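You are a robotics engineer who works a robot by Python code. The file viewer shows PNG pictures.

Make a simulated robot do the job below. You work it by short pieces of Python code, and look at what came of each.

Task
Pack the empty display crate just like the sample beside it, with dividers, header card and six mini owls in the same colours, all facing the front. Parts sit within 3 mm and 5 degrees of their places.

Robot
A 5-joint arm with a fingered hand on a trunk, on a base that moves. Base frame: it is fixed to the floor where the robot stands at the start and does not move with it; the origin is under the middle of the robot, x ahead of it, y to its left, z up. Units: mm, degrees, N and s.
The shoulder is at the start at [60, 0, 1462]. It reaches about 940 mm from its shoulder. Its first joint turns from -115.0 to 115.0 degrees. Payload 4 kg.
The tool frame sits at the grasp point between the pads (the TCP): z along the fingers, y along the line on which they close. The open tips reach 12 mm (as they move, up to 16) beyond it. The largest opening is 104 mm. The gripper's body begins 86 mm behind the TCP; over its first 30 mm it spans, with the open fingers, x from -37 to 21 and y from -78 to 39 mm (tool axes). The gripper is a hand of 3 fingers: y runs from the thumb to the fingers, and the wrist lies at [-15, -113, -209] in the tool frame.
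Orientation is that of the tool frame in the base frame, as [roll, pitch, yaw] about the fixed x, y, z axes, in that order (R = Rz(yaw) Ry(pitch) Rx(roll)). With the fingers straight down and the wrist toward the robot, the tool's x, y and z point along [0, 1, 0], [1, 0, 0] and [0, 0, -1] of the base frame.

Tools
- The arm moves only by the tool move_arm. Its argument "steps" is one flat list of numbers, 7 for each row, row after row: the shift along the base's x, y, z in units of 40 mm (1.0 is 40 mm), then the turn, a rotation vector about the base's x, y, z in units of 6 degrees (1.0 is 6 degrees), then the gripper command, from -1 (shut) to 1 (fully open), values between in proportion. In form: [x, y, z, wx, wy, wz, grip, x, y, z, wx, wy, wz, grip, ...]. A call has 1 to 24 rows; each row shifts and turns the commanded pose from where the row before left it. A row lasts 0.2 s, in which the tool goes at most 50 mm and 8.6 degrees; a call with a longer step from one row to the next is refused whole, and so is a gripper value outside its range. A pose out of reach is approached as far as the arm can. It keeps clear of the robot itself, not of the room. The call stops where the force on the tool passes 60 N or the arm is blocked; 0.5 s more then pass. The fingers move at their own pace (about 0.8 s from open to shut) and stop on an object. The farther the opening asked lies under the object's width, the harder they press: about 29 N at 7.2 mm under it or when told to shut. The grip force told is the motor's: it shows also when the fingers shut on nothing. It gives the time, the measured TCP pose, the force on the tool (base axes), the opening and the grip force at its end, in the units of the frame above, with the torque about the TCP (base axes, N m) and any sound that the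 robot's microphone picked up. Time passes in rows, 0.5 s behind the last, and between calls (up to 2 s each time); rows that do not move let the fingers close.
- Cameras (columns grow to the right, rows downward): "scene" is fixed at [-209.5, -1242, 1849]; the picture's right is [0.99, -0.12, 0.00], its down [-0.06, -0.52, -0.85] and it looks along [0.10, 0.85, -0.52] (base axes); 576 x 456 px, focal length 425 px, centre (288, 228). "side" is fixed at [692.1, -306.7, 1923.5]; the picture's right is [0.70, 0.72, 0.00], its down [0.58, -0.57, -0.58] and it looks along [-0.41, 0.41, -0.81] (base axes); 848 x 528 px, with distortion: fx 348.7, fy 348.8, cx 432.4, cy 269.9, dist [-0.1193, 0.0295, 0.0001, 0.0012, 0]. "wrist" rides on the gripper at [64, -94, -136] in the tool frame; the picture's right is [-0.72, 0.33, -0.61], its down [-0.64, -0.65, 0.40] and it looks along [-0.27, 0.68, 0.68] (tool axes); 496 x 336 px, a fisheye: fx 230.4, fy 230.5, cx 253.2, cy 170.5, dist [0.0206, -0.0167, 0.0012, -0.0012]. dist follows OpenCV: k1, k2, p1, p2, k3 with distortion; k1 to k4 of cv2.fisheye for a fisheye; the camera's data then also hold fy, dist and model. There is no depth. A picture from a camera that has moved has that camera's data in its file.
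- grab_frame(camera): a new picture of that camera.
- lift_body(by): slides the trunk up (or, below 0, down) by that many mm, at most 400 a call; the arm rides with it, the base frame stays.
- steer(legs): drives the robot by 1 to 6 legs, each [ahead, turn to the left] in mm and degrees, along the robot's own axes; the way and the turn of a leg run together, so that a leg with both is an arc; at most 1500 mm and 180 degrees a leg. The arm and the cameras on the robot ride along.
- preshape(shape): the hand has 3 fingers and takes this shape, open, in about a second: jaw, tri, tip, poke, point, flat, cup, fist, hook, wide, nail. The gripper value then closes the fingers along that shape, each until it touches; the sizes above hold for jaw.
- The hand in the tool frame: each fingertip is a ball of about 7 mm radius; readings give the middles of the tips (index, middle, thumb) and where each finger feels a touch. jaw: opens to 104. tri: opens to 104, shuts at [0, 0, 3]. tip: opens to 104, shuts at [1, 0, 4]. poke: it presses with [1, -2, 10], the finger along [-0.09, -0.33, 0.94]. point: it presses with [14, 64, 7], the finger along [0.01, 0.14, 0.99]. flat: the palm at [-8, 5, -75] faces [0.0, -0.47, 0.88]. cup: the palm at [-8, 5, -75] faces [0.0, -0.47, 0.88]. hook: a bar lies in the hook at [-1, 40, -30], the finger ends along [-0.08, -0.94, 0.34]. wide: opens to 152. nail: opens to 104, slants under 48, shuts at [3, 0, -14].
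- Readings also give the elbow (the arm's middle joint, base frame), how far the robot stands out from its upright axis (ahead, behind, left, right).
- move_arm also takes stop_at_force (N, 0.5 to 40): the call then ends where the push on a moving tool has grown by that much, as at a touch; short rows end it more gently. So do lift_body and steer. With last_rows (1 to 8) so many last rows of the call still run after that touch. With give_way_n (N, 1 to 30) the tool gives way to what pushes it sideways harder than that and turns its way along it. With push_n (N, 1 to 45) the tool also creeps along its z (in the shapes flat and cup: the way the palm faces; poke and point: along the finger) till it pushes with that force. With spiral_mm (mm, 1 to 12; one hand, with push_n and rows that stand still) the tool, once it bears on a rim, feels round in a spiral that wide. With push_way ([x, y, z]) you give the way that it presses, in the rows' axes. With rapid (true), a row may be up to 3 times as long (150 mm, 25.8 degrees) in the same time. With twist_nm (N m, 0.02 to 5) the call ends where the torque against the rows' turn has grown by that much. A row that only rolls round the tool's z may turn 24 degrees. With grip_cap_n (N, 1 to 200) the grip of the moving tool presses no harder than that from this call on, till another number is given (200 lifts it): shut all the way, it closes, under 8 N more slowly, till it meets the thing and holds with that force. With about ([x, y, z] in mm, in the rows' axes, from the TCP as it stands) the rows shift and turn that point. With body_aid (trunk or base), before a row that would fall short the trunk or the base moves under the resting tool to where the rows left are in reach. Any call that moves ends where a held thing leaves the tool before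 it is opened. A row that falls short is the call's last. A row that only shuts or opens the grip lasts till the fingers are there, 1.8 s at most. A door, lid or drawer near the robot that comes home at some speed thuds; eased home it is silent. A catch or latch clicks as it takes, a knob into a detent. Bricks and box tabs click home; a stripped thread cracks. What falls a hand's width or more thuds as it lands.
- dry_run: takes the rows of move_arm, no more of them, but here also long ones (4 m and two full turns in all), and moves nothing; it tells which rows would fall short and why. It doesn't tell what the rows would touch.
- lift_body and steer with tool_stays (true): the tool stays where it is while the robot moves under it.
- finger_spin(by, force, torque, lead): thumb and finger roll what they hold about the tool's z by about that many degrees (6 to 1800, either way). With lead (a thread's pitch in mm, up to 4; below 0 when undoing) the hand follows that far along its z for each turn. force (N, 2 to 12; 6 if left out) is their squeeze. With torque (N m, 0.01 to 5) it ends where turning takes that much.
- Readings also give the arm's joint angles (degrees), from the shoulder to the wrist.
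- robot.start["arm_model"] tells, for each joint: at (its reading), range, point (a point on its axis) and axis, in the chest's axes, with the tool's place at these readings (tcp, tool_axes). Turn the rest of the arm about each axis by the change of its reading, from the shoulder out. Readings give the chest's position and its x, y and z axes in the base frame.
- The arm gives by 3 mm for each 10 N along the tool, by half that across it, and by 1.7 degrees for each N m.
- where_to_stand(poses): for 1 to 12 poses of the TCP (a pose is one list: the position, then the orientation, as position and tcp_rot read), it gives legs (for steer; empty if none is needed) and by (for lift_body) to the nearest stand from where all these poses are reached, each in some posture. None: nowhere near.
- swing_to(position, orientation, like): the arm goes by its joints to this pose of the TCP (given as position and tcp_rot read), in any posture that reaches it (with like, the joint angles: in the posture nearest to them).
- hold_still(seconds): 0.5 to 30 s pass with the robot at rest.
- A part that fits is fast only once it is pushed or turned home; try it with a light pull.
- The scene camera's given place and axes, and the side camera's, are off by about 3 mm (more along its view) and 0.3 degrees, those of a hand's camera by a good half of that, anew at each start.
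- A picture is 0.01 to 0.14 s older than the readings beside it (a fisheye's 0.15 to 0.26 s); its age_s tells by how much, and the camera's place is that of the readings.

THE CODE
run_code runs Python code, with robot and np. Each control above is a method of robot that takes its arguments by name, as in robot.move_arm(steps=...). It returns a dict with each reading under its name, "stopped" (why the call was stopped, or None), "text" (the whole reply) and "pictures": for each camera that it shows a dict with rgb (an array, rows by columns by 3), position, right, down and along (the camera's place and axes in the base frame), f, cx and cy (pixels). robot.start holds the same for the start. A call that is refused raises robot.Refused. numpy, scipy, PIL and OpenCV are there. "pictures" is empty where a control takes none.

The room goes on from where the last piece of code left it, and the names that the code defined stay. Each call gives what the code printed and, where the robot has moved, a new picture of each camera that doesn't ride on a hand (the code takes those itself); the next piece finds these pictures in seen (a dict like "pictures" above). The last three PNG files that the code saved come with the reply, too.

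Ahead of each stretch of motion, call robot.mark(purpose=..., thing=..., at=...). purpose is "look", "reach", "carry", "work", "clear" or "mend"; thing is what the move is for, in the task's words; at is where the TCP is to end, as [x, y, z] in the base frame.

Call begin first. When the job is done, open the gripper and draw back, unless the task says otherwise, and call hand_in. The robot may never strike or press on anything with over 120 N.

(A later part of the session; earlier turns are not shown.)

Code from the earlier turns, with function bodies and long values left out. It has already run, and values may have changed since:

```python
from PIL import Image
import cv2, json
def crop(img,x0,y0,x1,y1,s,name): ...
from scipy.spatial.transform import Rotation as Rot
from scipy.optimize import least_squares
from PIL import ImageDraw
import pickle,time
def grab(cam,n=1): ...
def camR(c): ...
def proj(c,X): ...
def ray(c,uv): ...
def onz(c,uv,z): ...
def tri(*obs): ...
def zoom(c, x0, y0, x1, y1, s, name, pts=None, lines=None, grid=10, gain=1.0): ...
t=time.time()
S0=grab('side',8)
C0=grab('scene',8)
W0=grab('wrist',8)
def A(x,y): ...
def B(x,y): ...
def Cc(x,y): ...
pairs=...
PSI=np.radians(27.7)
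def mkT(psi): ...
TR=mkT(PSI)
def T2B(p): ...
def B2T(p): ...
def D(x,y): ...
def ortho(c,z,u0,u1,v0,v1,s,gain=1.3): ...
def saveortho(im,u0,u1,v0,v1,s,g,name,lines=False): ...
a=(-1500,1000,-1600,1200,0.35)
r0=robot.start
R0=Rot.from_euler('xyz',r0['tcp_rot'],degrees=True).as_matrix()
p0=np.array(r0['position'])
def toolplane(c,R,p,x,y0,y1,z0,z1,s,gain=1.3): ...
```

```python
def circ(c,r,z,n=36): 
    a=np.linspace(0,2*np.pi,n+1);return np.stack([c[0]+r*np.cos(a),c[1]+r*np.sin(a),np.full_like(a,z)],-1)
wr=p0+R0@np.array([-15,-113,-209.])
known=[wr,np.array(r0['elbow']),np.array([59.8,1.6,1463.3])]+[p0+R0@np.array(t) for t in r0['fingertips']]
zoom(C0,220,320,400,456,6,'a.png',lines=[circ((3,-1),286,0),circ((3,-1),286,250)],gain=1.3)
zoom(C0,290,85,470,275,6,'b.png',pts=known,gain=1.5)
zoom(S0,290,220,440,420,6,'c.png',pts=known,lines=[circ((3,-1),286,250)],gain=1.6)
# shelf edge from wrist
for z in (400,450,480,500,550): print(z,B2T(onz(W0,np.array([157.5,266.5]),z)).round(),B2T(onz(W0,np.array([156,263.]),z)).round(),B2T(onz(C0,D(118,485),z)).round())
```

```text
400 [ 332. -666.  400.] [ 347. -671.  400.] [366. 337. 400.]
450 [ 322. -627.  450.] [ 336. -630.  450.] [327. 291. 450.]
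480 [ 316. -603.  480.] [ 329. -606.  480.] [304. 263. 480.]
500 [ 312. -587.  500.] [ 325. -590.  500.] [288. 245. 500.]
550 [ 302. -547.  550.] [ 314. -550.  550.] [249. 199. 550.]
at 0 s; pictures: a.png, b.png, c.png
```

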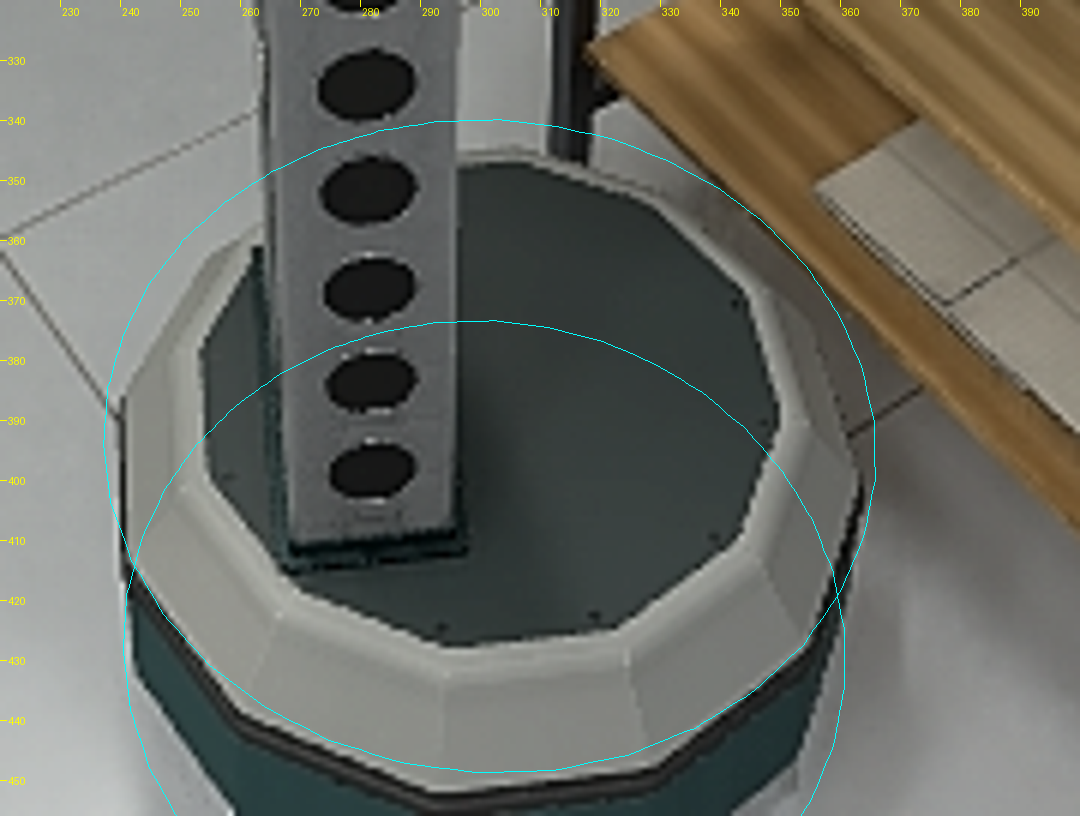

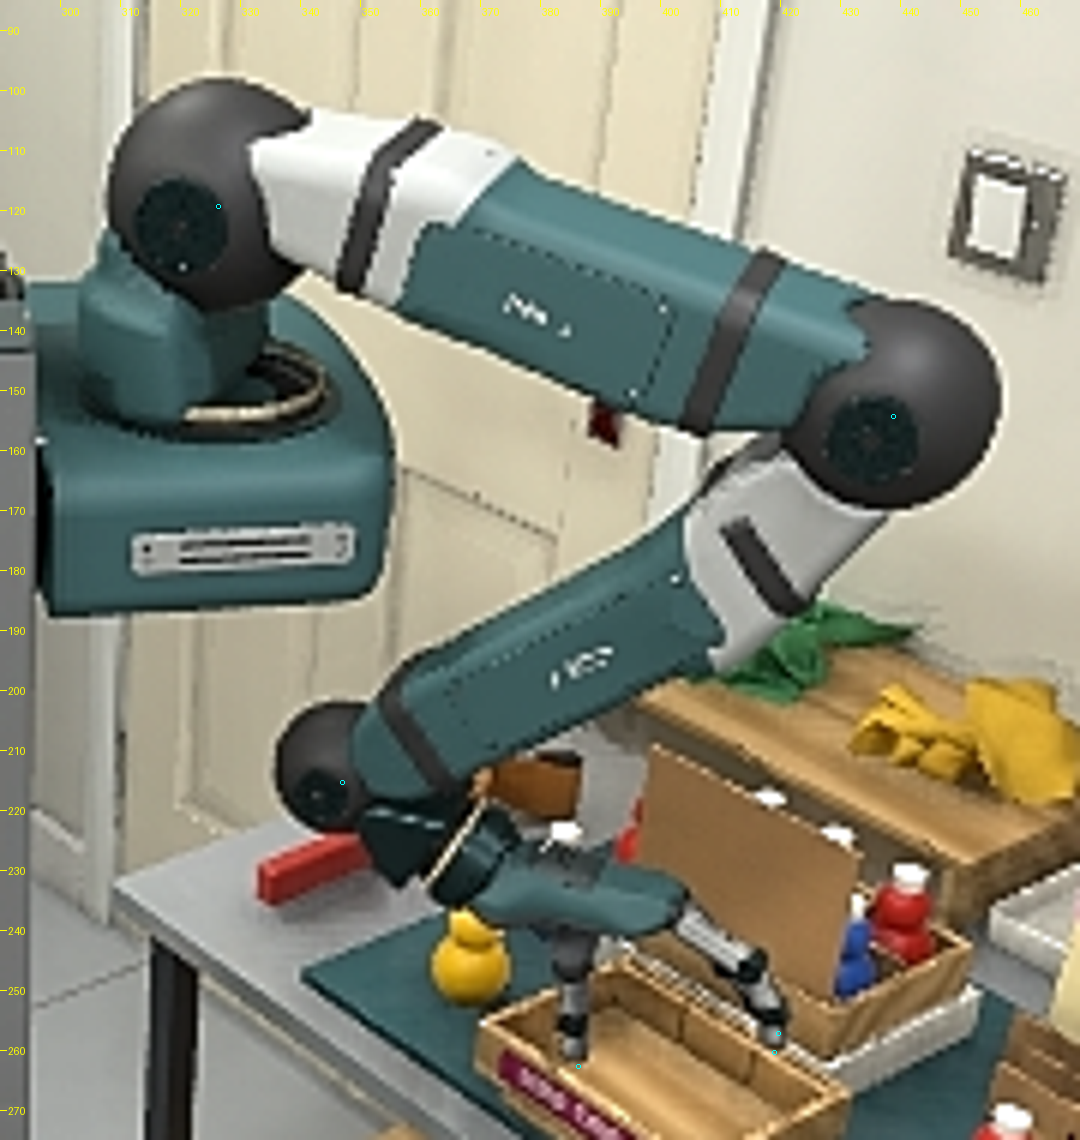

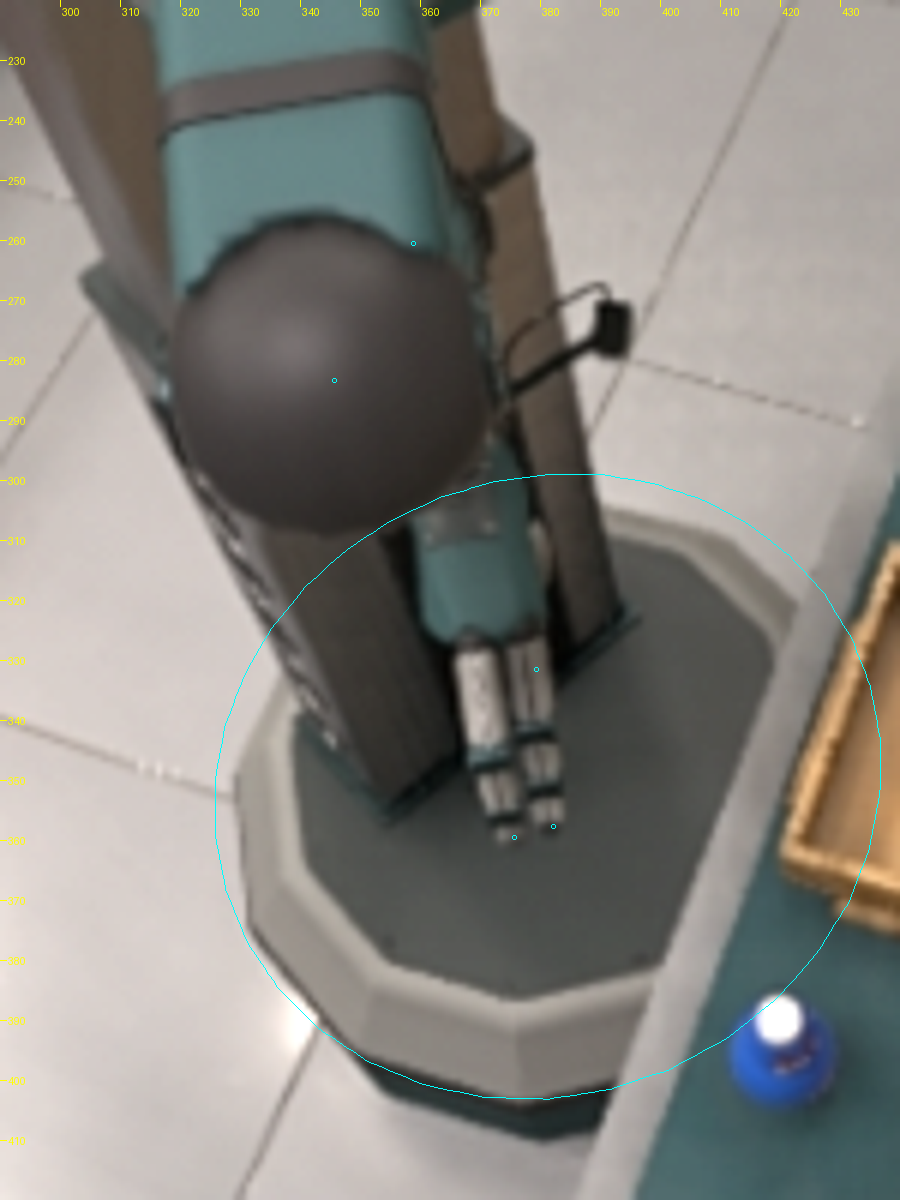

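```python
def Wa(x,y): return np.array([x/4,20+y/4])
def Wb(x,y): return np.array([20+x/10,70+y/10])
def Eb(x,y): return np.array([290+x/6,85+y/6])
def Ec(x,y): return np.array([290+x/6,220+y/6])
obs={k:{'side':a,'scene':b} for k,(a,b) in pairs.items()}
for k,p in {'mat near right':Wa(752,817),'crate FR':Wa(322,876),'crate BR':Wa(192,531),'blue body':Wa(492,761),'red body':Wa(402,552),
 'green body':Wa(592,614),'yel body':Wa(510,492),'hdr TL':Wa(235,54),'hdr TR':Wa(503,146),'long TL':Wb(177,226),'long TR':Wb(897,338),'short1 TL':Wb(356,414)}.items(): obs[k]['w']=p
for k in ['blue cap','red cap','green cap','yel cap']: pass
kn=[(known[1],'scene',Eb(893,403)),(known[2],'scene',Eb(222,193)),(known[0],'scene',Eb(340,767)),(known[1],'side',Ec(330,372))]
def adj(c,d):
    c=dict(c);Rm=Rot.from_rotvec(np.radians(d[3:])).as_matrix()
    c['position']=c['position']+d[:3]
    for k in ('right','down','along'): c[k]=Rm@c[k]
    return c
keys=list(obs)
X0=np.array([tri((S0,obs[k]['side']),(C0,obs[k]['scene']))[0] for k in keys])
def res(x):
    cs={'side':adj(S0,x[0:6]),'scene':adj(C0,x[6:12]),'w':adj(W0,x[12:18])};X=x[18:].reshape(-1,3);r=[]
    for i,k in enumerate(keys):
        for n,uv in obs[k].items(): r+=list((proj(cs[n],X[i])-uv)/0.35)
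    for P_,n,uv in kn: r+=list((proj(cs[n],P_)-uv)/0.35)
    r+=list(x[:18]/np.array([3,3,3,.3,.3,.3]*2+[1.7]*3+[.2]*3))
    return np.array(r)
sol=least_squares(res,np.r_[np.zeros(18),X0.ravel()],loss='soft_l1')
print(sol.x[:18].round(2).reshape(3,6),np.sqrt(np.mean(sol.fun**2)))
dS,dC,dW=sol.x[0:6],sol.x[6:12],sol.x[12:18]
S0a,C0a,W0a=adj(S0,dS),adj(C0,dC),adj(W0,dW)
for k,X in zip(keys,sol.x[18:].reshape(-1,3)): print(k,B2T(X).round(1),len(obs[k]))
a=(250,720,-520,180,1.6)
saveortho(ortho(S0a,857,*a),*a,20,'a.png')
```

```text
[[-0.12  0.22 -1.76  0.01 -0.19  0.06]
 [-0.95 -2.54  0.2  -0.28 -0.03  0.01]
 [ 0.49  0.36  0.21 -0.06  0.    0.02]] 0.5823592266707723
mat near right [ 296.5 -467.8  809.7] 3
mat far right [ 683.3 -467.3  812. ] 2
crate FL [312.2 -29.6 850.6] 2
crate FR [ 312.3 -227.2  851.5] 3
crate BR [ 457.4 -227.4  851.9] 3
crate BL [456.6 -29.2 850.9] 2
blue cap [ 346.6 -323.8  901.7] 2
red cap [ 459.8 -336.2  902. ] 2
green cap [ 412.5 -423.2  901.9] 2
yel cap [ 503.6 -421.8  901.9] 2
blue body [ 346.7 -323.6  836.8] 3
red body [ 459.9 -335.2  836.6] 3
green body [ 413.3 -423.7  838.6] 3
yel body [ 503.7 -422.1  837.6] 3
yelL body [371.1  35.6 839.4] 2
blueL cap [482.7  62.4 899.6] 2
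samp red cap [ 578.4 -157.7  942.8] 2
hdr TL [ 659.4 -235.8  961.6] 3
hdr TR [ 661.8 -412.9  962. ] 3
long TL [ 619.7 -230.9  853.5] 3
long TR [ 619.2 -415.5  854.6] 3
short1 TL [ 559.8 -262.2  855.3] 3
samp hdr TL [ 479.9   -6.3 1002.9] 2
at 0 s; pictures: a.png
```

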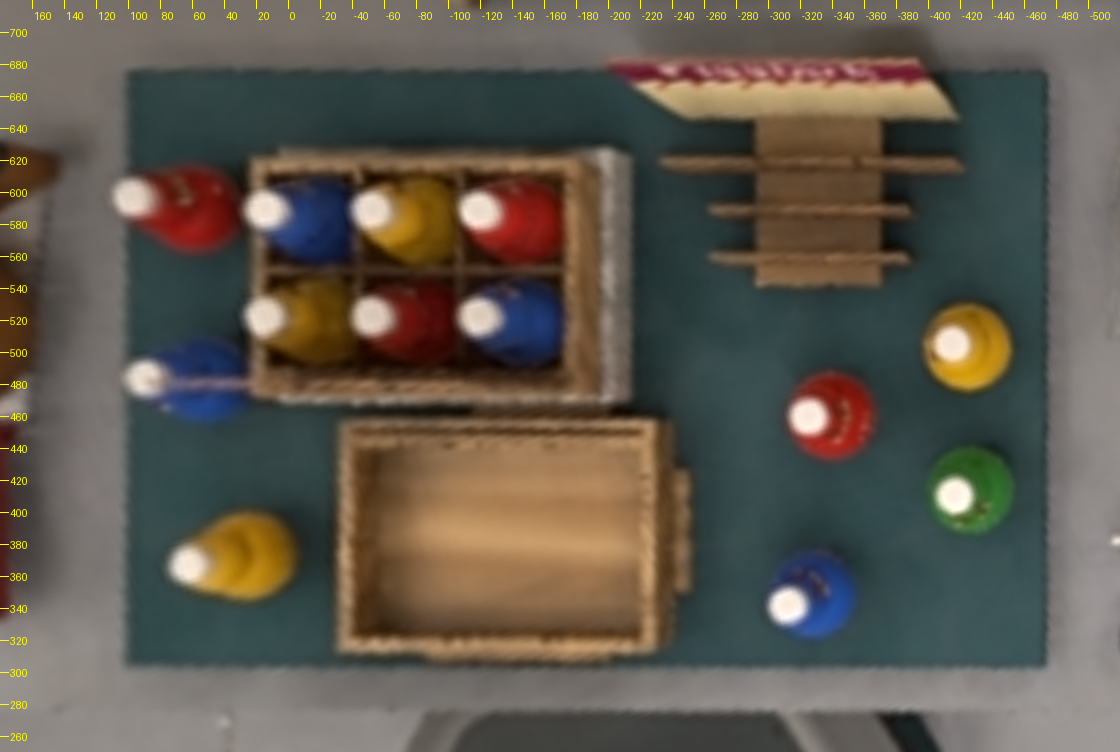

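```python
am=robot.start['arm_model']
TA=np.array(am['tool_axes']).T
A_T=TA.T@np.array(am['axis'][6]);A_T/=np.linalg.norm(A_T)
W_T=TA.T@(np.array(am['point'][5])-np.array(am['tcp']))
L1=np.linalg.norm(np.array(am['point'][3])-am['point'][1]);L2=np.linalg.norm(np.array(am['point'][5])-am['point'][3])
print(A_T,W_T,L1,L2)
def Rx(a):return Rot.from_euler('x',a,degrees=True).as_matrix()
def Ry(a):return Rot.from_euler('y',a,degrees=True).as_matrix()
def Rz(a):return Rot.from_euler('z',a,degrees=True).as_matrix()
RD=np.array([[0,1,0],[1,0,0],[0,0,-1.]])
def Rtilt(t,b): return Ry(-b)@Rx(-t)@RD
def wrap(a): return (a+180)%360-180
ST=dict(robot.start)
def upd(r):
    global ST
    ST=dict(ST);ST.update({k:v for k,v in r.items() if k!='pictures'});return r
def pose():  # table frame
    return B2T(ST['position']),TR.T@Rot.from_euler('xyz',ST['tcp_rot'],degrees=True).as_matrix()
def shoulder():
    return B2T(np.array(ST['chest position'])+60*np.array(ST['chest axes'][0]))
def basepose():
    x,y,h=ST['robot x, y, heading'];p=B2T([x,y,0]);return np.array([p[0],p[1],wrap(h-np.degrees(PSI))])
def decomp(R):
    # R=Rz(yaw)Ry(-b)Rx(-t)RD
    yaw,p,r=Rot.from_matrix(R@RD.T).as_euler('ZYX',degrees=True);return yaw,-r,-p
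def feas(p,t,b,sh):
    Rt=Rtilt(t,b);a=Rt@A_T;w=Rt@W_T
    az=np.arctan2(a[1],a[0]);n=np.array([-np.sin(az),np.cos(az)]);off=w[:2]@n
    d=p[:2]-sh[:2];rad=np.arctan2(d[1],d[0])+np.arcsin(off/np.linalg.norm(d))
    yaw=np.degrees(rad-az);return Rz(yaw)@Rt,wrap(yaw),np.degrees(rad)
def solve_t(p,yaw,b,sh):
    from scipy.optimize import brentq
    return brentq(lambda t:wrap(feas(p,t,b,sh)[1]-yaw),-70,70)
def armpts(p,R,sh):
    w=p+R@W_T;d=w-sh;D_=np.linalg.norm(d)
    h=d[:2]/np.linalg.norm(d[:2]);r=np.linalg.norm(d[:2]);el=np.arctan2(d[2],r)
    c=np.clip((L1**2+D_**2-L2**2)/(2*L1*D_),-1,1);e=el+np.arccos(c)
    E=sh+L1*np.r_[h*np.cos(e),np.sin(e)];f=(w-E)/np.linalg.norm(w-E)
    return w,E,D_,np.degrees(np.arccos(f@(R@A_T)))
def hand_spheres(op):
    k=op/104.;S=[]
    def cap(a,b,r0,r1,nm,n=5):
        for s in np.linspace(0,1,n): S.append((np.array(a)*(1-s)+np.array(b)*s,r0*(1-s)+r1*s,nm))
    yt=7+op/2
    for x0,x1,dy in((8,6,-4),(-15,-11,0)):
        P_=[(x0,30,-90),((x0+x1)/2,31+dy+29*k,-37-6*k),(x1,17+dy/2+46*k,-11-3*k),(x1,yt,4)]
        cap(P_[0],P_[1],10,10,'finger');cap(P_[1],P_[2],10,8,'finger',4);cap(P_[2],P_[3],8,7,'tip',3)
    P_=[(-3,-25,-95),(0,-28-10*k,-58),(0,-20-32*k,-24),(0,-yt,3)]
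    cap(P_[0],P_[1],20,14,'thumb');cap(P_[1],P_[2],11,9,'thumb');cap(P_[2],P_[3],9,7,'tip',4)
    for x in(-17,3): cap((x,20,-102),(x,-55,-125),20,21,'palm',6)
    cap(W_T,W_T+A_T*85,45,40,'wrist')
    cap((15,-75,-150),(64,-94,-136),6,6,'cam');S.append((np.array([66,-99,-141.]),22,'cam'))
    return np.array([s[0] for s in S]),np.array([s[1] for s in S]),[s[2] for s in S]
ZM=810.
OWL={'blueR':(346.7,-323.7),'redR':(459.8,-335.7),'green':(413,-423.5),'yelR':(503.7,-422),'yelL':(371,35.6),'blueL':(482.7,62.4),'redL':(592,62)}
BOX={'mat':(257,900,-660,310,700,ZM),'sample':(470,625,-200,5,ZM,893),'sowls':(500,600,-180,-15,ZM,948),'shdr':(478,482,-186,-5,ZM,1004),
 'crF':(312,319,-227,-29,ZM,852),'crB':(443,457,-227,-29,ZM,852),'crL':(312,457,-37,-29,ZM,852),'crR':(312,457,-227,-219,ZM,852),
 'rack':(543,665,-365,-283,ZM,826),'s1':(558,561,-386,-262,ZM,855),'s2':(588,591,-386,-262,ZM,855),'long':(618,621,-416,-231,ZM,855),
 'hdr0':(649,654,-413,-235,ZM,870),'hdr1':(652,657,-413,-235,870,915),'hdr2':(655,662,-413,-235,915,962),
 'bottle':(450,530,-610,-530,ZM,950),'bag':(560,760,-640,-490,ZM,930)}
def envdist(Pts,rad,skip=()):
    out={}
    for k,(a,b,c,d,e,f) in BOX.items():
        if k in skip: continue
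        q=np.maximum(np.maximum(np.array([a,c,e])-Pts,Pts-np.array([b,d,f])),0);out[k]=np.linalg.norm(q,axis=1)-rad
    for k,(u,v) in OWL.items():
        if k in skip: continue
        out[k]=np.min([np.linalg.norm(Pts-[u,v,z],axis=1)-r for z,r in((837,28),(876,19),(897,14))],0)-rad
    return out
def clear(p,R,op,sh=None,skip=(),n=4,extra=None):
    c,r,nm=hand_spheres(op);Pts=c@R.T+p
    if extra is not None:
        Pts=np.vstack([Pts,extra[0]@R.T+p]);r=np.r_[r,extra[1]];nm=nm+['held']*len(extra[1])
    if sh is not None:
        w,E,_,_=armpts(p,R,sh);Pts=np.vstack([Pts,np.linspace(w,E,8)]);r=np.r_[r,[55]*8];nm=nm+['arm']*8
    o=envdist(Pts,r,skip);L=sorted([(round(float(d.min()),1),k,nm[d.argmin()]) for k,d in o.items()])
    return L[:n]
for vs in(-323,-260,-215,-150):
    sh=np.array([-55,vs,1290.]);p=np.array([619,-323,848.]);t=solve_t(p,0,17,sh);R,yaw,rad=feas(p,t,17,sh)
    print(vs,'t',round(t,1),'rad',round(rad,1),armpts(p,R,sh)[2:],clear(p,R,14,sh,skip=('long',),n=6))
    q=np.array([378,-128,850.]);
    from scipy.optimize import brentq
    print('  place v_sh',brentq(lambda v:feas(q,t,0,np.array([-55,v,1290.]))[1],-400,400))
print(decomp(pose()[1]),feas(pose()[0],*decomp(pose()[1])[1:],shoulder())[1:],shoulder(),basepose())
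```

```text
[-1.24001077e-05  6.01825708e-01  7.98627458e-01] [ -15.04066 -113.56947 -209.15527] 341.3931604470131 356.63966408687634
-323 t 1.2 rad -1.2 (np.float64(574.3491463778115), np.float64(26.389669660591377)) [(-4.5, 's2', 'tip'), (0.8, 'hdr1', 'finger'), (2.8, 'hdr0', 'finger'), (8.0, 'rack', 'tip'), (10.5, 'hdr2', 'finger'), (19.7, 's1', 'thumb')]
  place v_sh -129.5708935519667
-260 t 6.3 rad -6.2 (np.float64(576.7917380084048), np.float64(26.21851163309285)) [(-4.5, 's2', 'tip'), (1.0, 'hdr1', 'finger'), (3.5, 'hdr0', 'finger'), (8.1, 'rack', 'tip'), (10.4, 'hdr2', 'finger'), (19.7, 's1', 'thumb')]
  place v_sh -73.22165904322786
-215 t 10.0 rad -9.7 (np.float64(581.3293314413065), np.float64(25.91531095325441)) [(-4.5, 's2', 'tip'), (1.2, 'hdr1', 'finger'), (3.7, 'hdr0', 'finger'), (8.1, 'rack', 'tip'), (10.4, 'hdr2', 'finger'), (19.6, 's1', 'thumb')]
  place v_sh -33.197612869140315
-150 t 15.2 rad -14.7 (np.float64(591.9087616599949), np.float64(25.178990986607573)) [(-4.5, 's2', 'tip'), (1.3, 'hdr1', 'finger'), (3.4, 'hdr0', 'finger'), (8.1, 'rack', 'tip'), (10.4, 'hdr2', 'finger'), (15.0, 'shdr', 'cam')]
  place v_sh 23.96719864486828
(np.float64(-62.77009286327381), np.float64(-2.9386843553786046), np.float64(27.768906762576982)) (np.float64(-63.02976268079985), np.float64(-60.43763474256236)) [  53.59731768  -26.55800326 1463.3       ] [  2.10722852  -2.00987263 -27.5       ]
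at 0 s; pictures: none, as the robot has not moved
```

```python
def arc_end(bp,legs):
    u,v,h=bp
    for a,tn in legs:
        ch=a*np.sinc(np.radians(tn)/2/np.pi);m=np.radians(h+tn/2);u+=ch*np.cos(m);v+=ch*np.sin(m);h+=tn
    return np.array([u,v,h])
def mark(purpose,thing,pT): robot.mark(purpose=purpose,thing=thing,at=[round(float(x),1) for x in T2B(pT)])
def show(r=None):
    p,R=pose();print('t',ST['time_s'],'p',p.round(1),'ytb',np.round(decomp(R),2),'F',B2T(ST['wrist_force']).round(1),'tq',B2T(ST['torque']).round(3),'w',ST['gripper_width'],'gf',ST['grip_force'],'stop',ST['stopped'])
legs=[[-100,-62.5],[280,0]]
print(arc_end(basepose(),legs))
mark('reach','long divider',[619,-323,850])
r=upd(robot.steer(legs=legs));print(r['text']);show();print(basepose(),shoulder())
```

```text
[ -47.23602393 -200.69470923  -90.        ]
time_s: 5.1
position: [58.0, -540.9, 1021.3]
tcp_rot: [152.2, -2.5, -7.2]
wrist_force: [-0.5, 0.3, 0.0]
torque: [0.02, 0.0, -0.01]
gripper_width: 103.6
grip_force: 0.0
shape: jaw
fingertips: [[6.5, 57.5, 3.0], [-11.0, 58.9, 4.0], [0.6, -58.9, 2.0]]
joint angles: [32.5, 93.0, 0.0, 137.4, 0.0, -115.2, 2.8]
elbow: [36.3, -590.0, 1409.7]
trunk travel left (down, up): [-975.0, 15.0]
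robot x, y, heading: [42.1, -199.6, -63.4]
stands out: [429.0, 286.0, 326.0, 326.0]
chest position: [45.0, -199.3, 1462.3]
chest axes: [[0.4461, -0.895, -0.0008], [0.895, 0.4461, 0.0], [0.0004, -0.0007, 1.0]]
t 5.1 p [-200.1 -505.9 1021.3] ytb [-126.22   -2.83   27.77] F [-0.3  0.5  0. ] tq [ 0.018 -0.009 -0.01 ] w 103.6 gf 0.0 stop None
[ -55.50740068 -196.29441783  -91.1       ] [ -54.06387862 -257.36444157 1462.252     ]
at 5 s; pictures: scene, side
```

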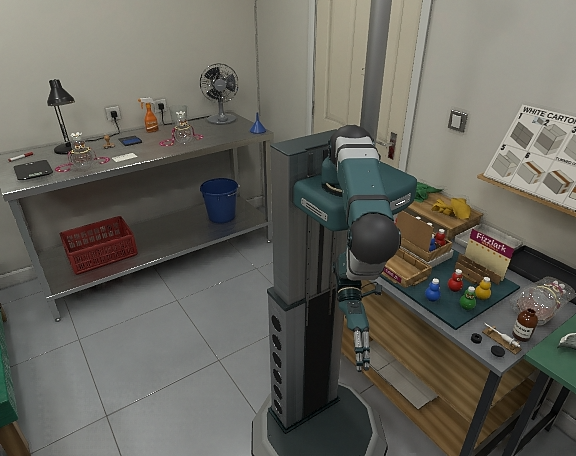

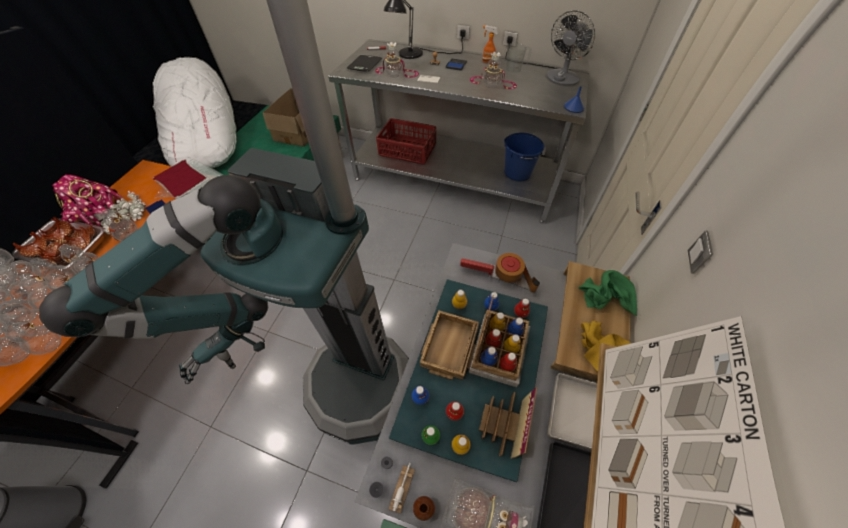

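```python
from scipy.interpolate import PchipInterpolator, CubicSpline
def g_of(op): return float(np.clip(op/52.-1,-1,1))
GR=1.0
def plan(wps,vmax=42,wmax=7.5,sh=None,ease=2.0,nmin=1,start=None):
    """wps: list of (u,v,z,t,b,grip) in the table frame. Gives feasible poses, row by row."""
    sh=shoulder() if sh is None else sh
    p,R=pose() if start is None else start
    _,t,b=decomp(R)
    Wp=np.array([np.r_[p,t,b,GR]]+[list(w) for w in wps],float)
    d=np.linalg.norm(np.diff(Wp[:,:3],axis=0),axis=1)+3*np.linalg.norm(np.diff(Wp[:,3:5],axis=0),axis=1)+1e-3
    s=np.r_[0,np.cumsum(d)];f=PchipInterpolator(s,Wp)
    ss=np.linspace(0,s[-1],300);Q=f(ss);Rs=[feas(q[:3],q[3],q[4],sh)[0] for q in Q]
    dc=np.array([max(np.linalg.norm(Q[i+1,:3]-Q[i,:3])/vmax,np.degrees(Rot.from_matrix(Rs[i+1]@Rs[i].T).magnitude())/wmax,1e-6) for i in range(299)])
    c=np.r_[0,np.cumsum(dc)];n=max(nmin,int(np.ceil(c[-1]+ease)))
    k=np.arange(n)+.5;w=np.minimum(1,np.minimum(k,n-k)/max(ease,.01));w=np.cumsum(w)/w.sum()*c[-1]
    Qs=f(np.interp(w,c,ss))
    return [(q[:3],feas(q[:3],q[3],q[4],sh)[0],float(np.clip(q[5],-1,1))) for q in Qs]
def rows_of(poses,start=None):
    p,R=pose() if start is None else start;out=[]
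    for q,Rq,g in poses:
        dv=Rot.from_matrix(Rq@R.T).as_rotvec()
        out.append(list(T2B(q-p)/40)+list(np.degrees(T2B(dv))/6)+[g]);p,R=q,Rq
    return out
def flat(rows): return [float(x) for r in rows for x in r]
def check(poses,skip=(),extra=None,op=None,sh=None):
    sh=shoulder() if sh is None else sh;best={}
    for i,(q,R,g) in enumerate(poses):
        for d,k,nm in clear(q,R,(g+1)*52 if op is None else op,sh,skip,n=5,extra=extra):
            if k not in best or d<best[k][0]: best[k]=(d,nm,i)
    print(len(poses),'rows; clearance',sorted([(v[0],k,v[1],v[2]) for k,v in best.items()])[:6],'wrist dist',round(max(armpts(q,R,sh)[2] for q,R,g in poses)))
def run(poses,**kw):
    global GR
    rows=rows_of(poses);assert len(rows)<=24,len(rows)
    r=upd(robot.move_arm(steps=flat(rows),**kw));GR=poses[-1][2];show()
    p,R=pose();print('  err',(p-poses[-1][0]).round(1),np.degrees(Rot.from_matrix(R@poses[-1][1].T).as_rotvec()).round(2))
    return r
sh=shoulder();g14=g_of(14)
def cyl(r,az,z): return [sh[0]+r*np.cos(np.radians(az)),sh[1]+r*np.sin(np.radians(az)),z]
tL=solve_t(np.array([619,-323,848.]),0,13,sh);print(tL)
ps=plan([cyl(350,-92,1050)+[0,22,0.6],cyl(430,-62,1085)+[2,18,0],cyl(520,-32,1115)+[4,14,-0.5],[585,-323,1130,tL,13,g14]],vmax=46,wmax=8.2)
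check(ps)
print(robot.dry_run(steps=flat(rows_of(ps)))['text'])
```

```text
6.192087469509277
23 rows; clearance [(162.1, 'bottle', 'tip', 15), (168.6, 'hdr2', 'tip', 22), (196.3, 'shdr', 'tip', 22), (198.4, 'bag', 'tip', 18), (201.2, 'yelR', 'tip', 18), (204.3, 'green', 'tip', 16)] wrist dist 508
every row is in reach
fingertips at the last pose, as now bent (base frame): [[716.0, 18.0, 1139.0], [724.0, 4.0, 1140.0], [617.0, -39.0, 1115.0]]
at 5 s; pictures: scene, side
```

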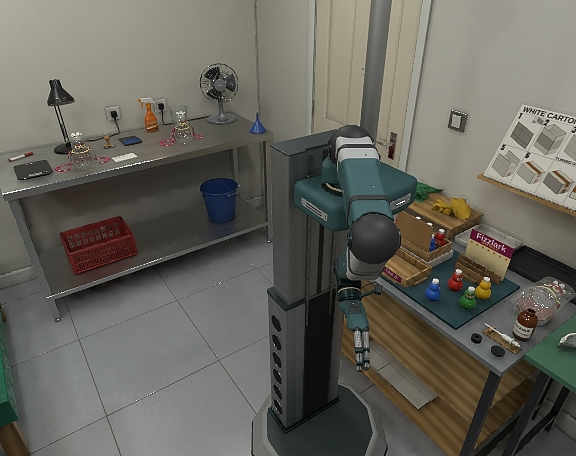

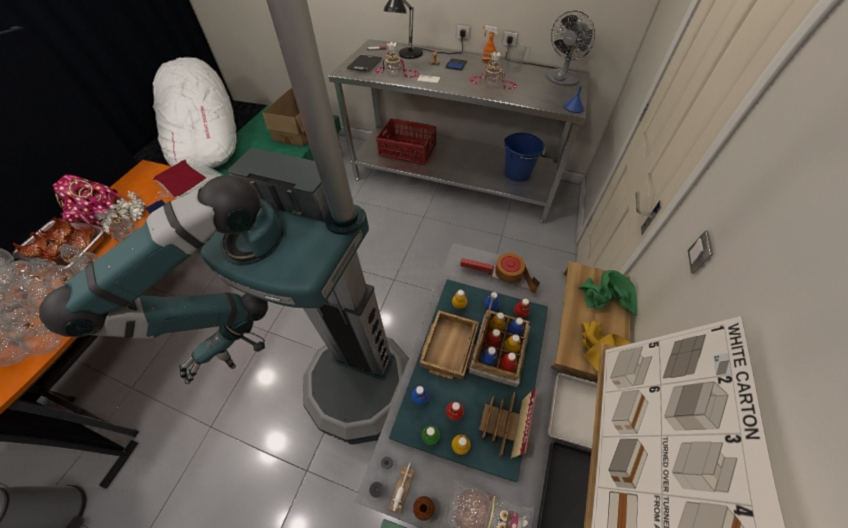

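```python
WV=[]
def wview(n=3,tag=''):
    c=grab('wrist',n);c['pose']=pose();c['tips']=np.array(ST['fingertips']);c['tag']=tag;WV.append(c);return c
W0['pose']=(B2T(p0),TR.T@R0);W0['tips']=np.array(r0['fingertips']);WV.append(W0)
S1=grab('side',3)
run(ps);print(ST['joint angles'],ST['fingertips'],shoulder())
w1=wview()
upd(robot.lift_body(by=-170));show();print(shoulder())
w2=wview()
zoom(w1,0,0,496,336,2.4,'a.png',grid=20,gain=1.2);zoom(w2,0,0,496,336,2.4,'b.png',grid=20,gain=1.2)
```

```text
t 10.2 p [ 586.7 -322.3 1130.3] ytb [-0.34  6.05 12.93] F [ 0.1 -0.2 -0.1] tq [ 0.014  0.004 -0.01 ] w 14.5 gf 0.1 stop None
  err [1.7 0.7 0.3] [0.13 0.07 0.03]
[-84.6, 57.0, 0.0, 98.3, 0.0, -25.5, -7.7] [[5.5, 14.8, 4.2], [-10.5, 13.5, 3.6], [-0.1, -15.4, 2.9]] [ -55.83453924 -257.10571201 1462.1       ]
t 12.8 p [ 586.3 -321.   962.2] ytb [-0.25  5.95 13.03] F [ 0.  -0.4  0.1] tq [0.   0.   0.02] w 14.5 gf 0.3 stop None
[ -55.15056331 -256.44831036 1292.9       ]
at 13 s; pictures: scene, side, a.png, b.png
```

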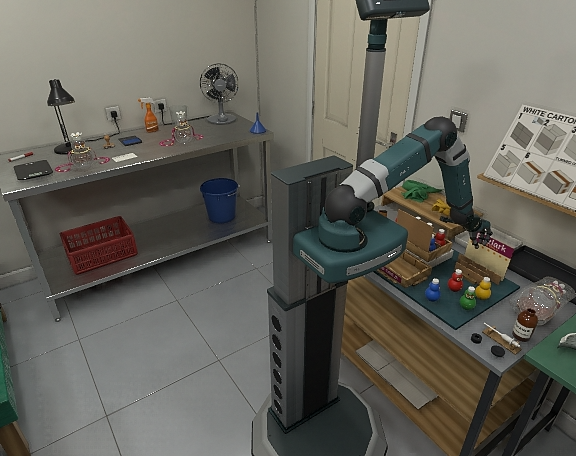

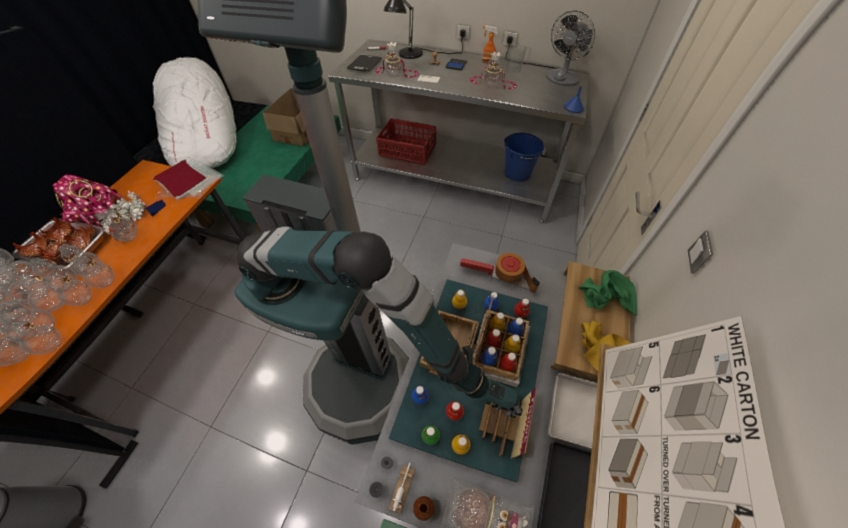

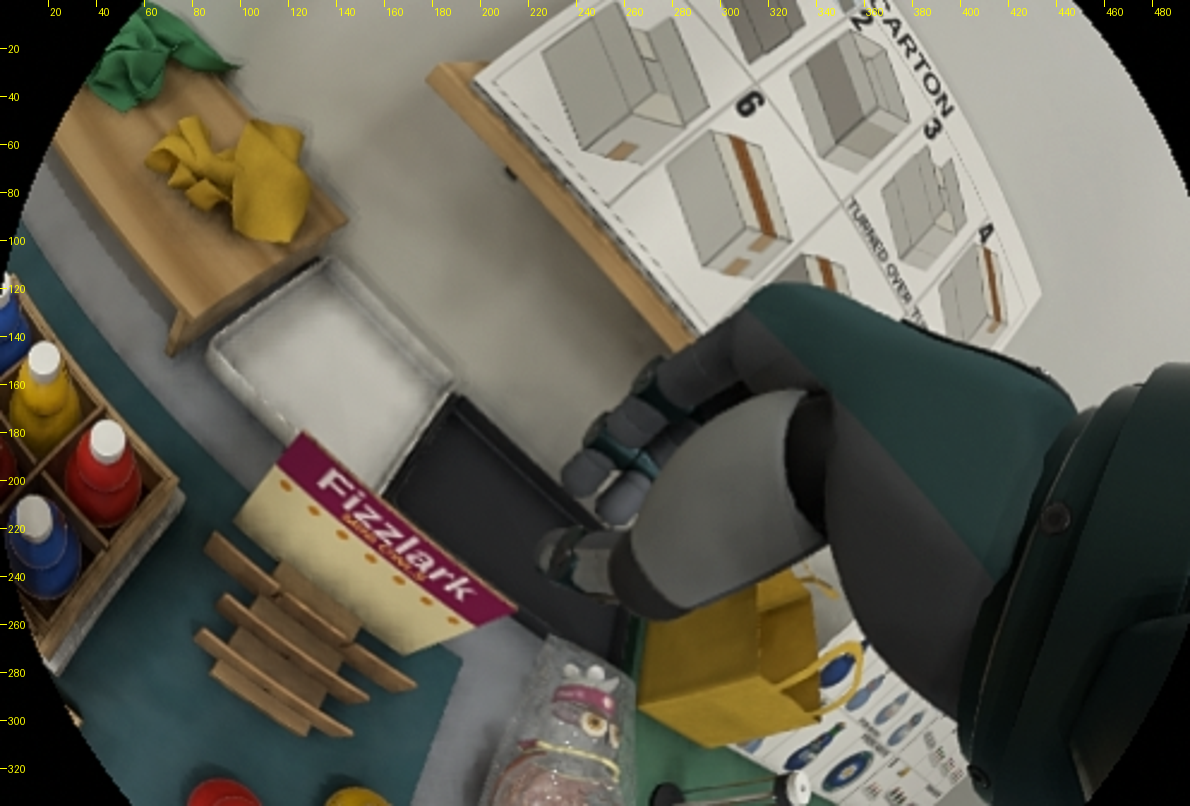

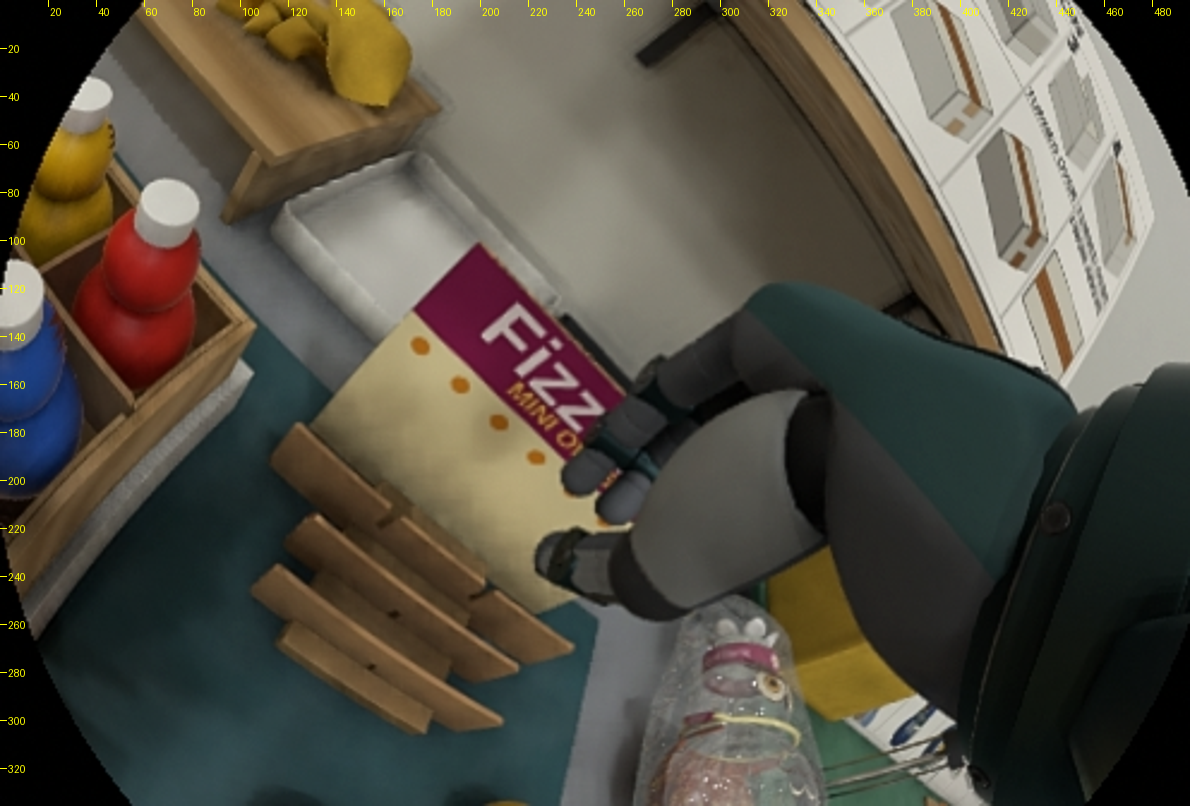

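```python
def TB(c):
    p,R=c['pose'];return TR@R,T2B(p)
Rb,pb=TB(w2)
I1=toolplane(w2,Rb,pb,6,-60,70,-110,20,5,2.2);I2=toolplane(w2,Rb,pb,0,-60,70,-110,20,5,2.2)
I=Image.new('RGB',(I1.width*2,I1.height));I.paste(I1,(0,0));I.paste(I2,(I1.width,0));I.save('a.png')
zoom(w2,95,165,275,315,7,'b.png',gain=1.6,pts=[pb+Rb@t for t in w2['tips']])
S2=grab('side',4);C2=grab('scene',4)
I1=toolplane(adj(C2,dC),Rb,pb,-11,-100,70,-160,20,4,2.2);I2=toolplane(adj(S2,dS),Rb,pb,-11,-100,70,-160,20,4,2.2)
I=Image.new('RGB',(I1.width*2,I1.height));I.paste(I1,(0,0));I.paste(I2,(I1.width,0));I.save('c.png')
for w in WV:
    Rb_,pb_=TB(w);print((Rb_.T@(w['position']-pb_)).round(2),(camR(w)@Rb_).round(4).tolist())
```

```text
[  64.22  -94.9  -135.69] [[-0.7189, 0.3276, -0.6131], [-0.6413, -0.6528, 0.4032], [-0.2681, 0.683, 0.6794]]
[  66.39  -93.73 -135.78] [[-0.7191, 0.3259, -0.6137], [-0.6409, -0.6525, 0.4043], [-0.2687, 0.6841, 0.6781]]
[  64.14  -95.48 -135.2 ] [[-0.7187, 0.3252, -0.6146], [-0.6407, -0.6533, 0.4034], [-0.2703, 0.6837, 0.6779]]
at 13 s; pictures: a.png, b.png, c.png
```

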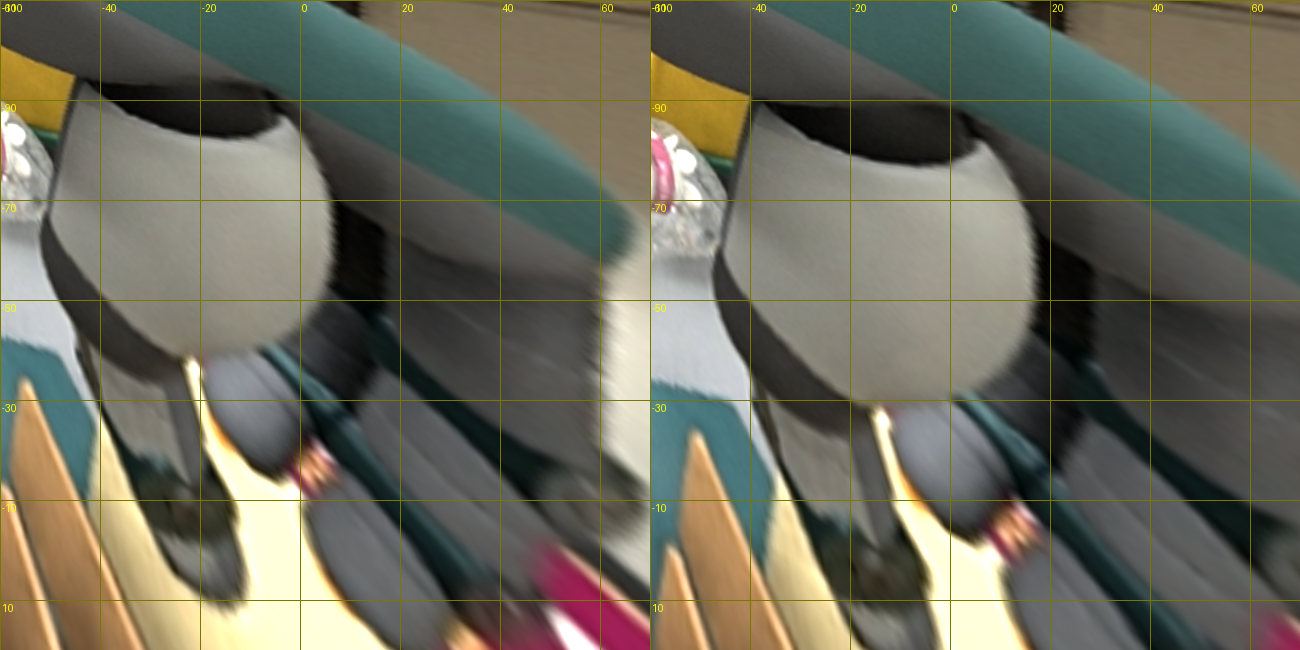

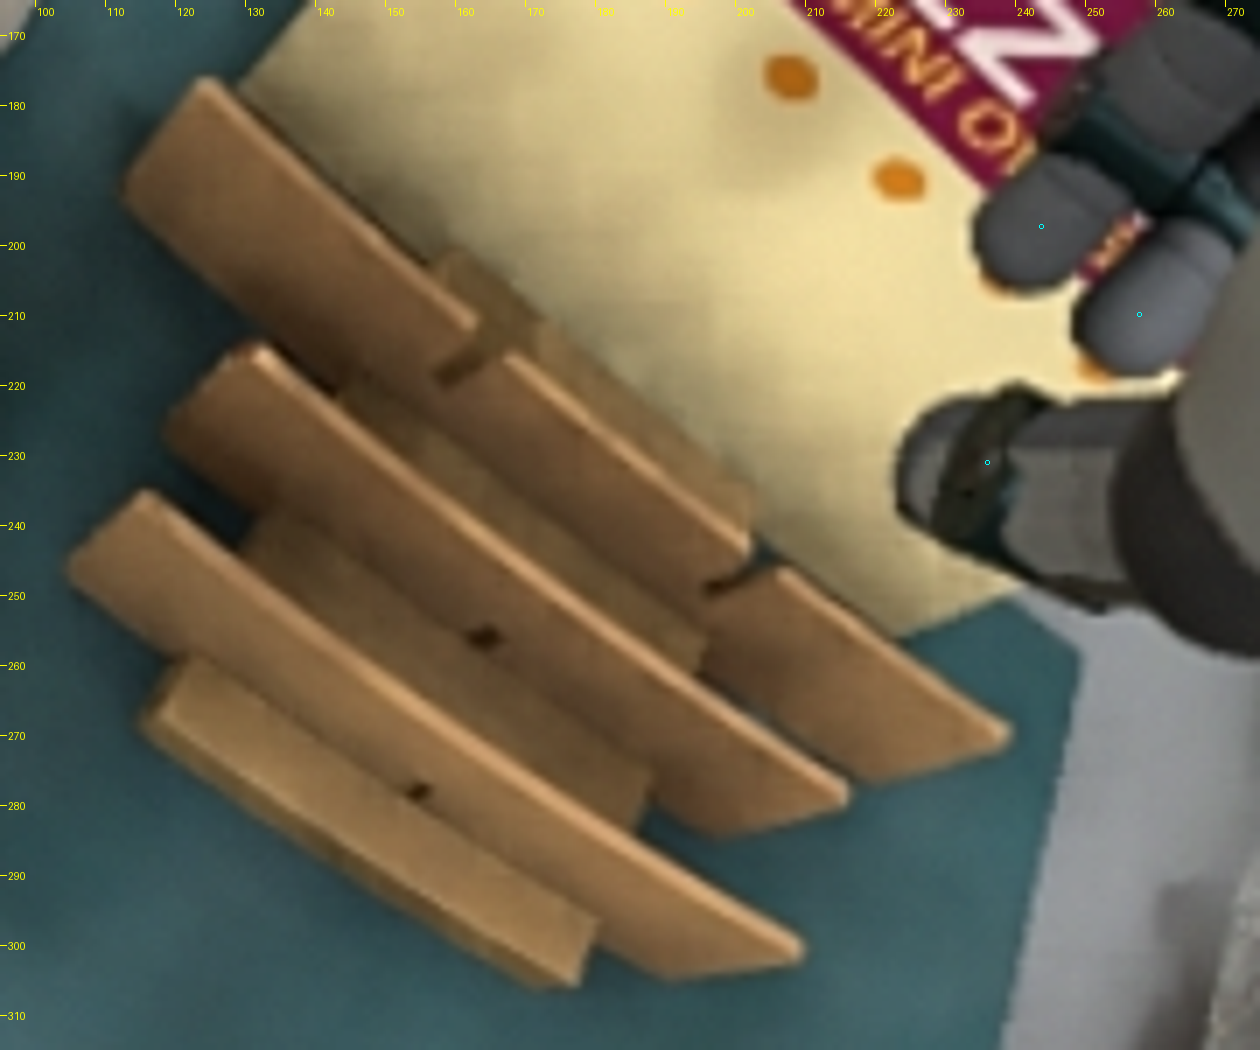

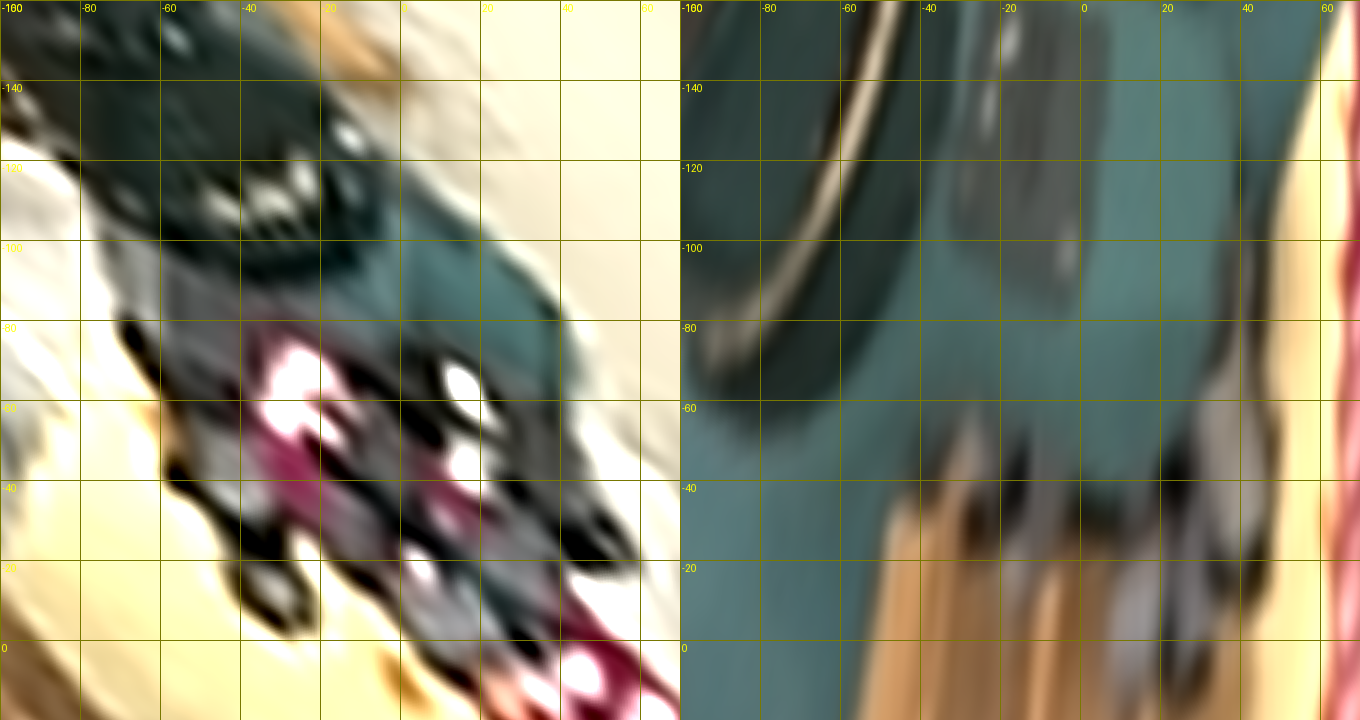

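```python
zoom(w1,70,170,225,315,8,'a.png',gain=1.6)
zoom(w2,150,90,280,220,8,'b.png',gain=1.4)
```

```text
at 13 s; pictures: a.png, b.png
```

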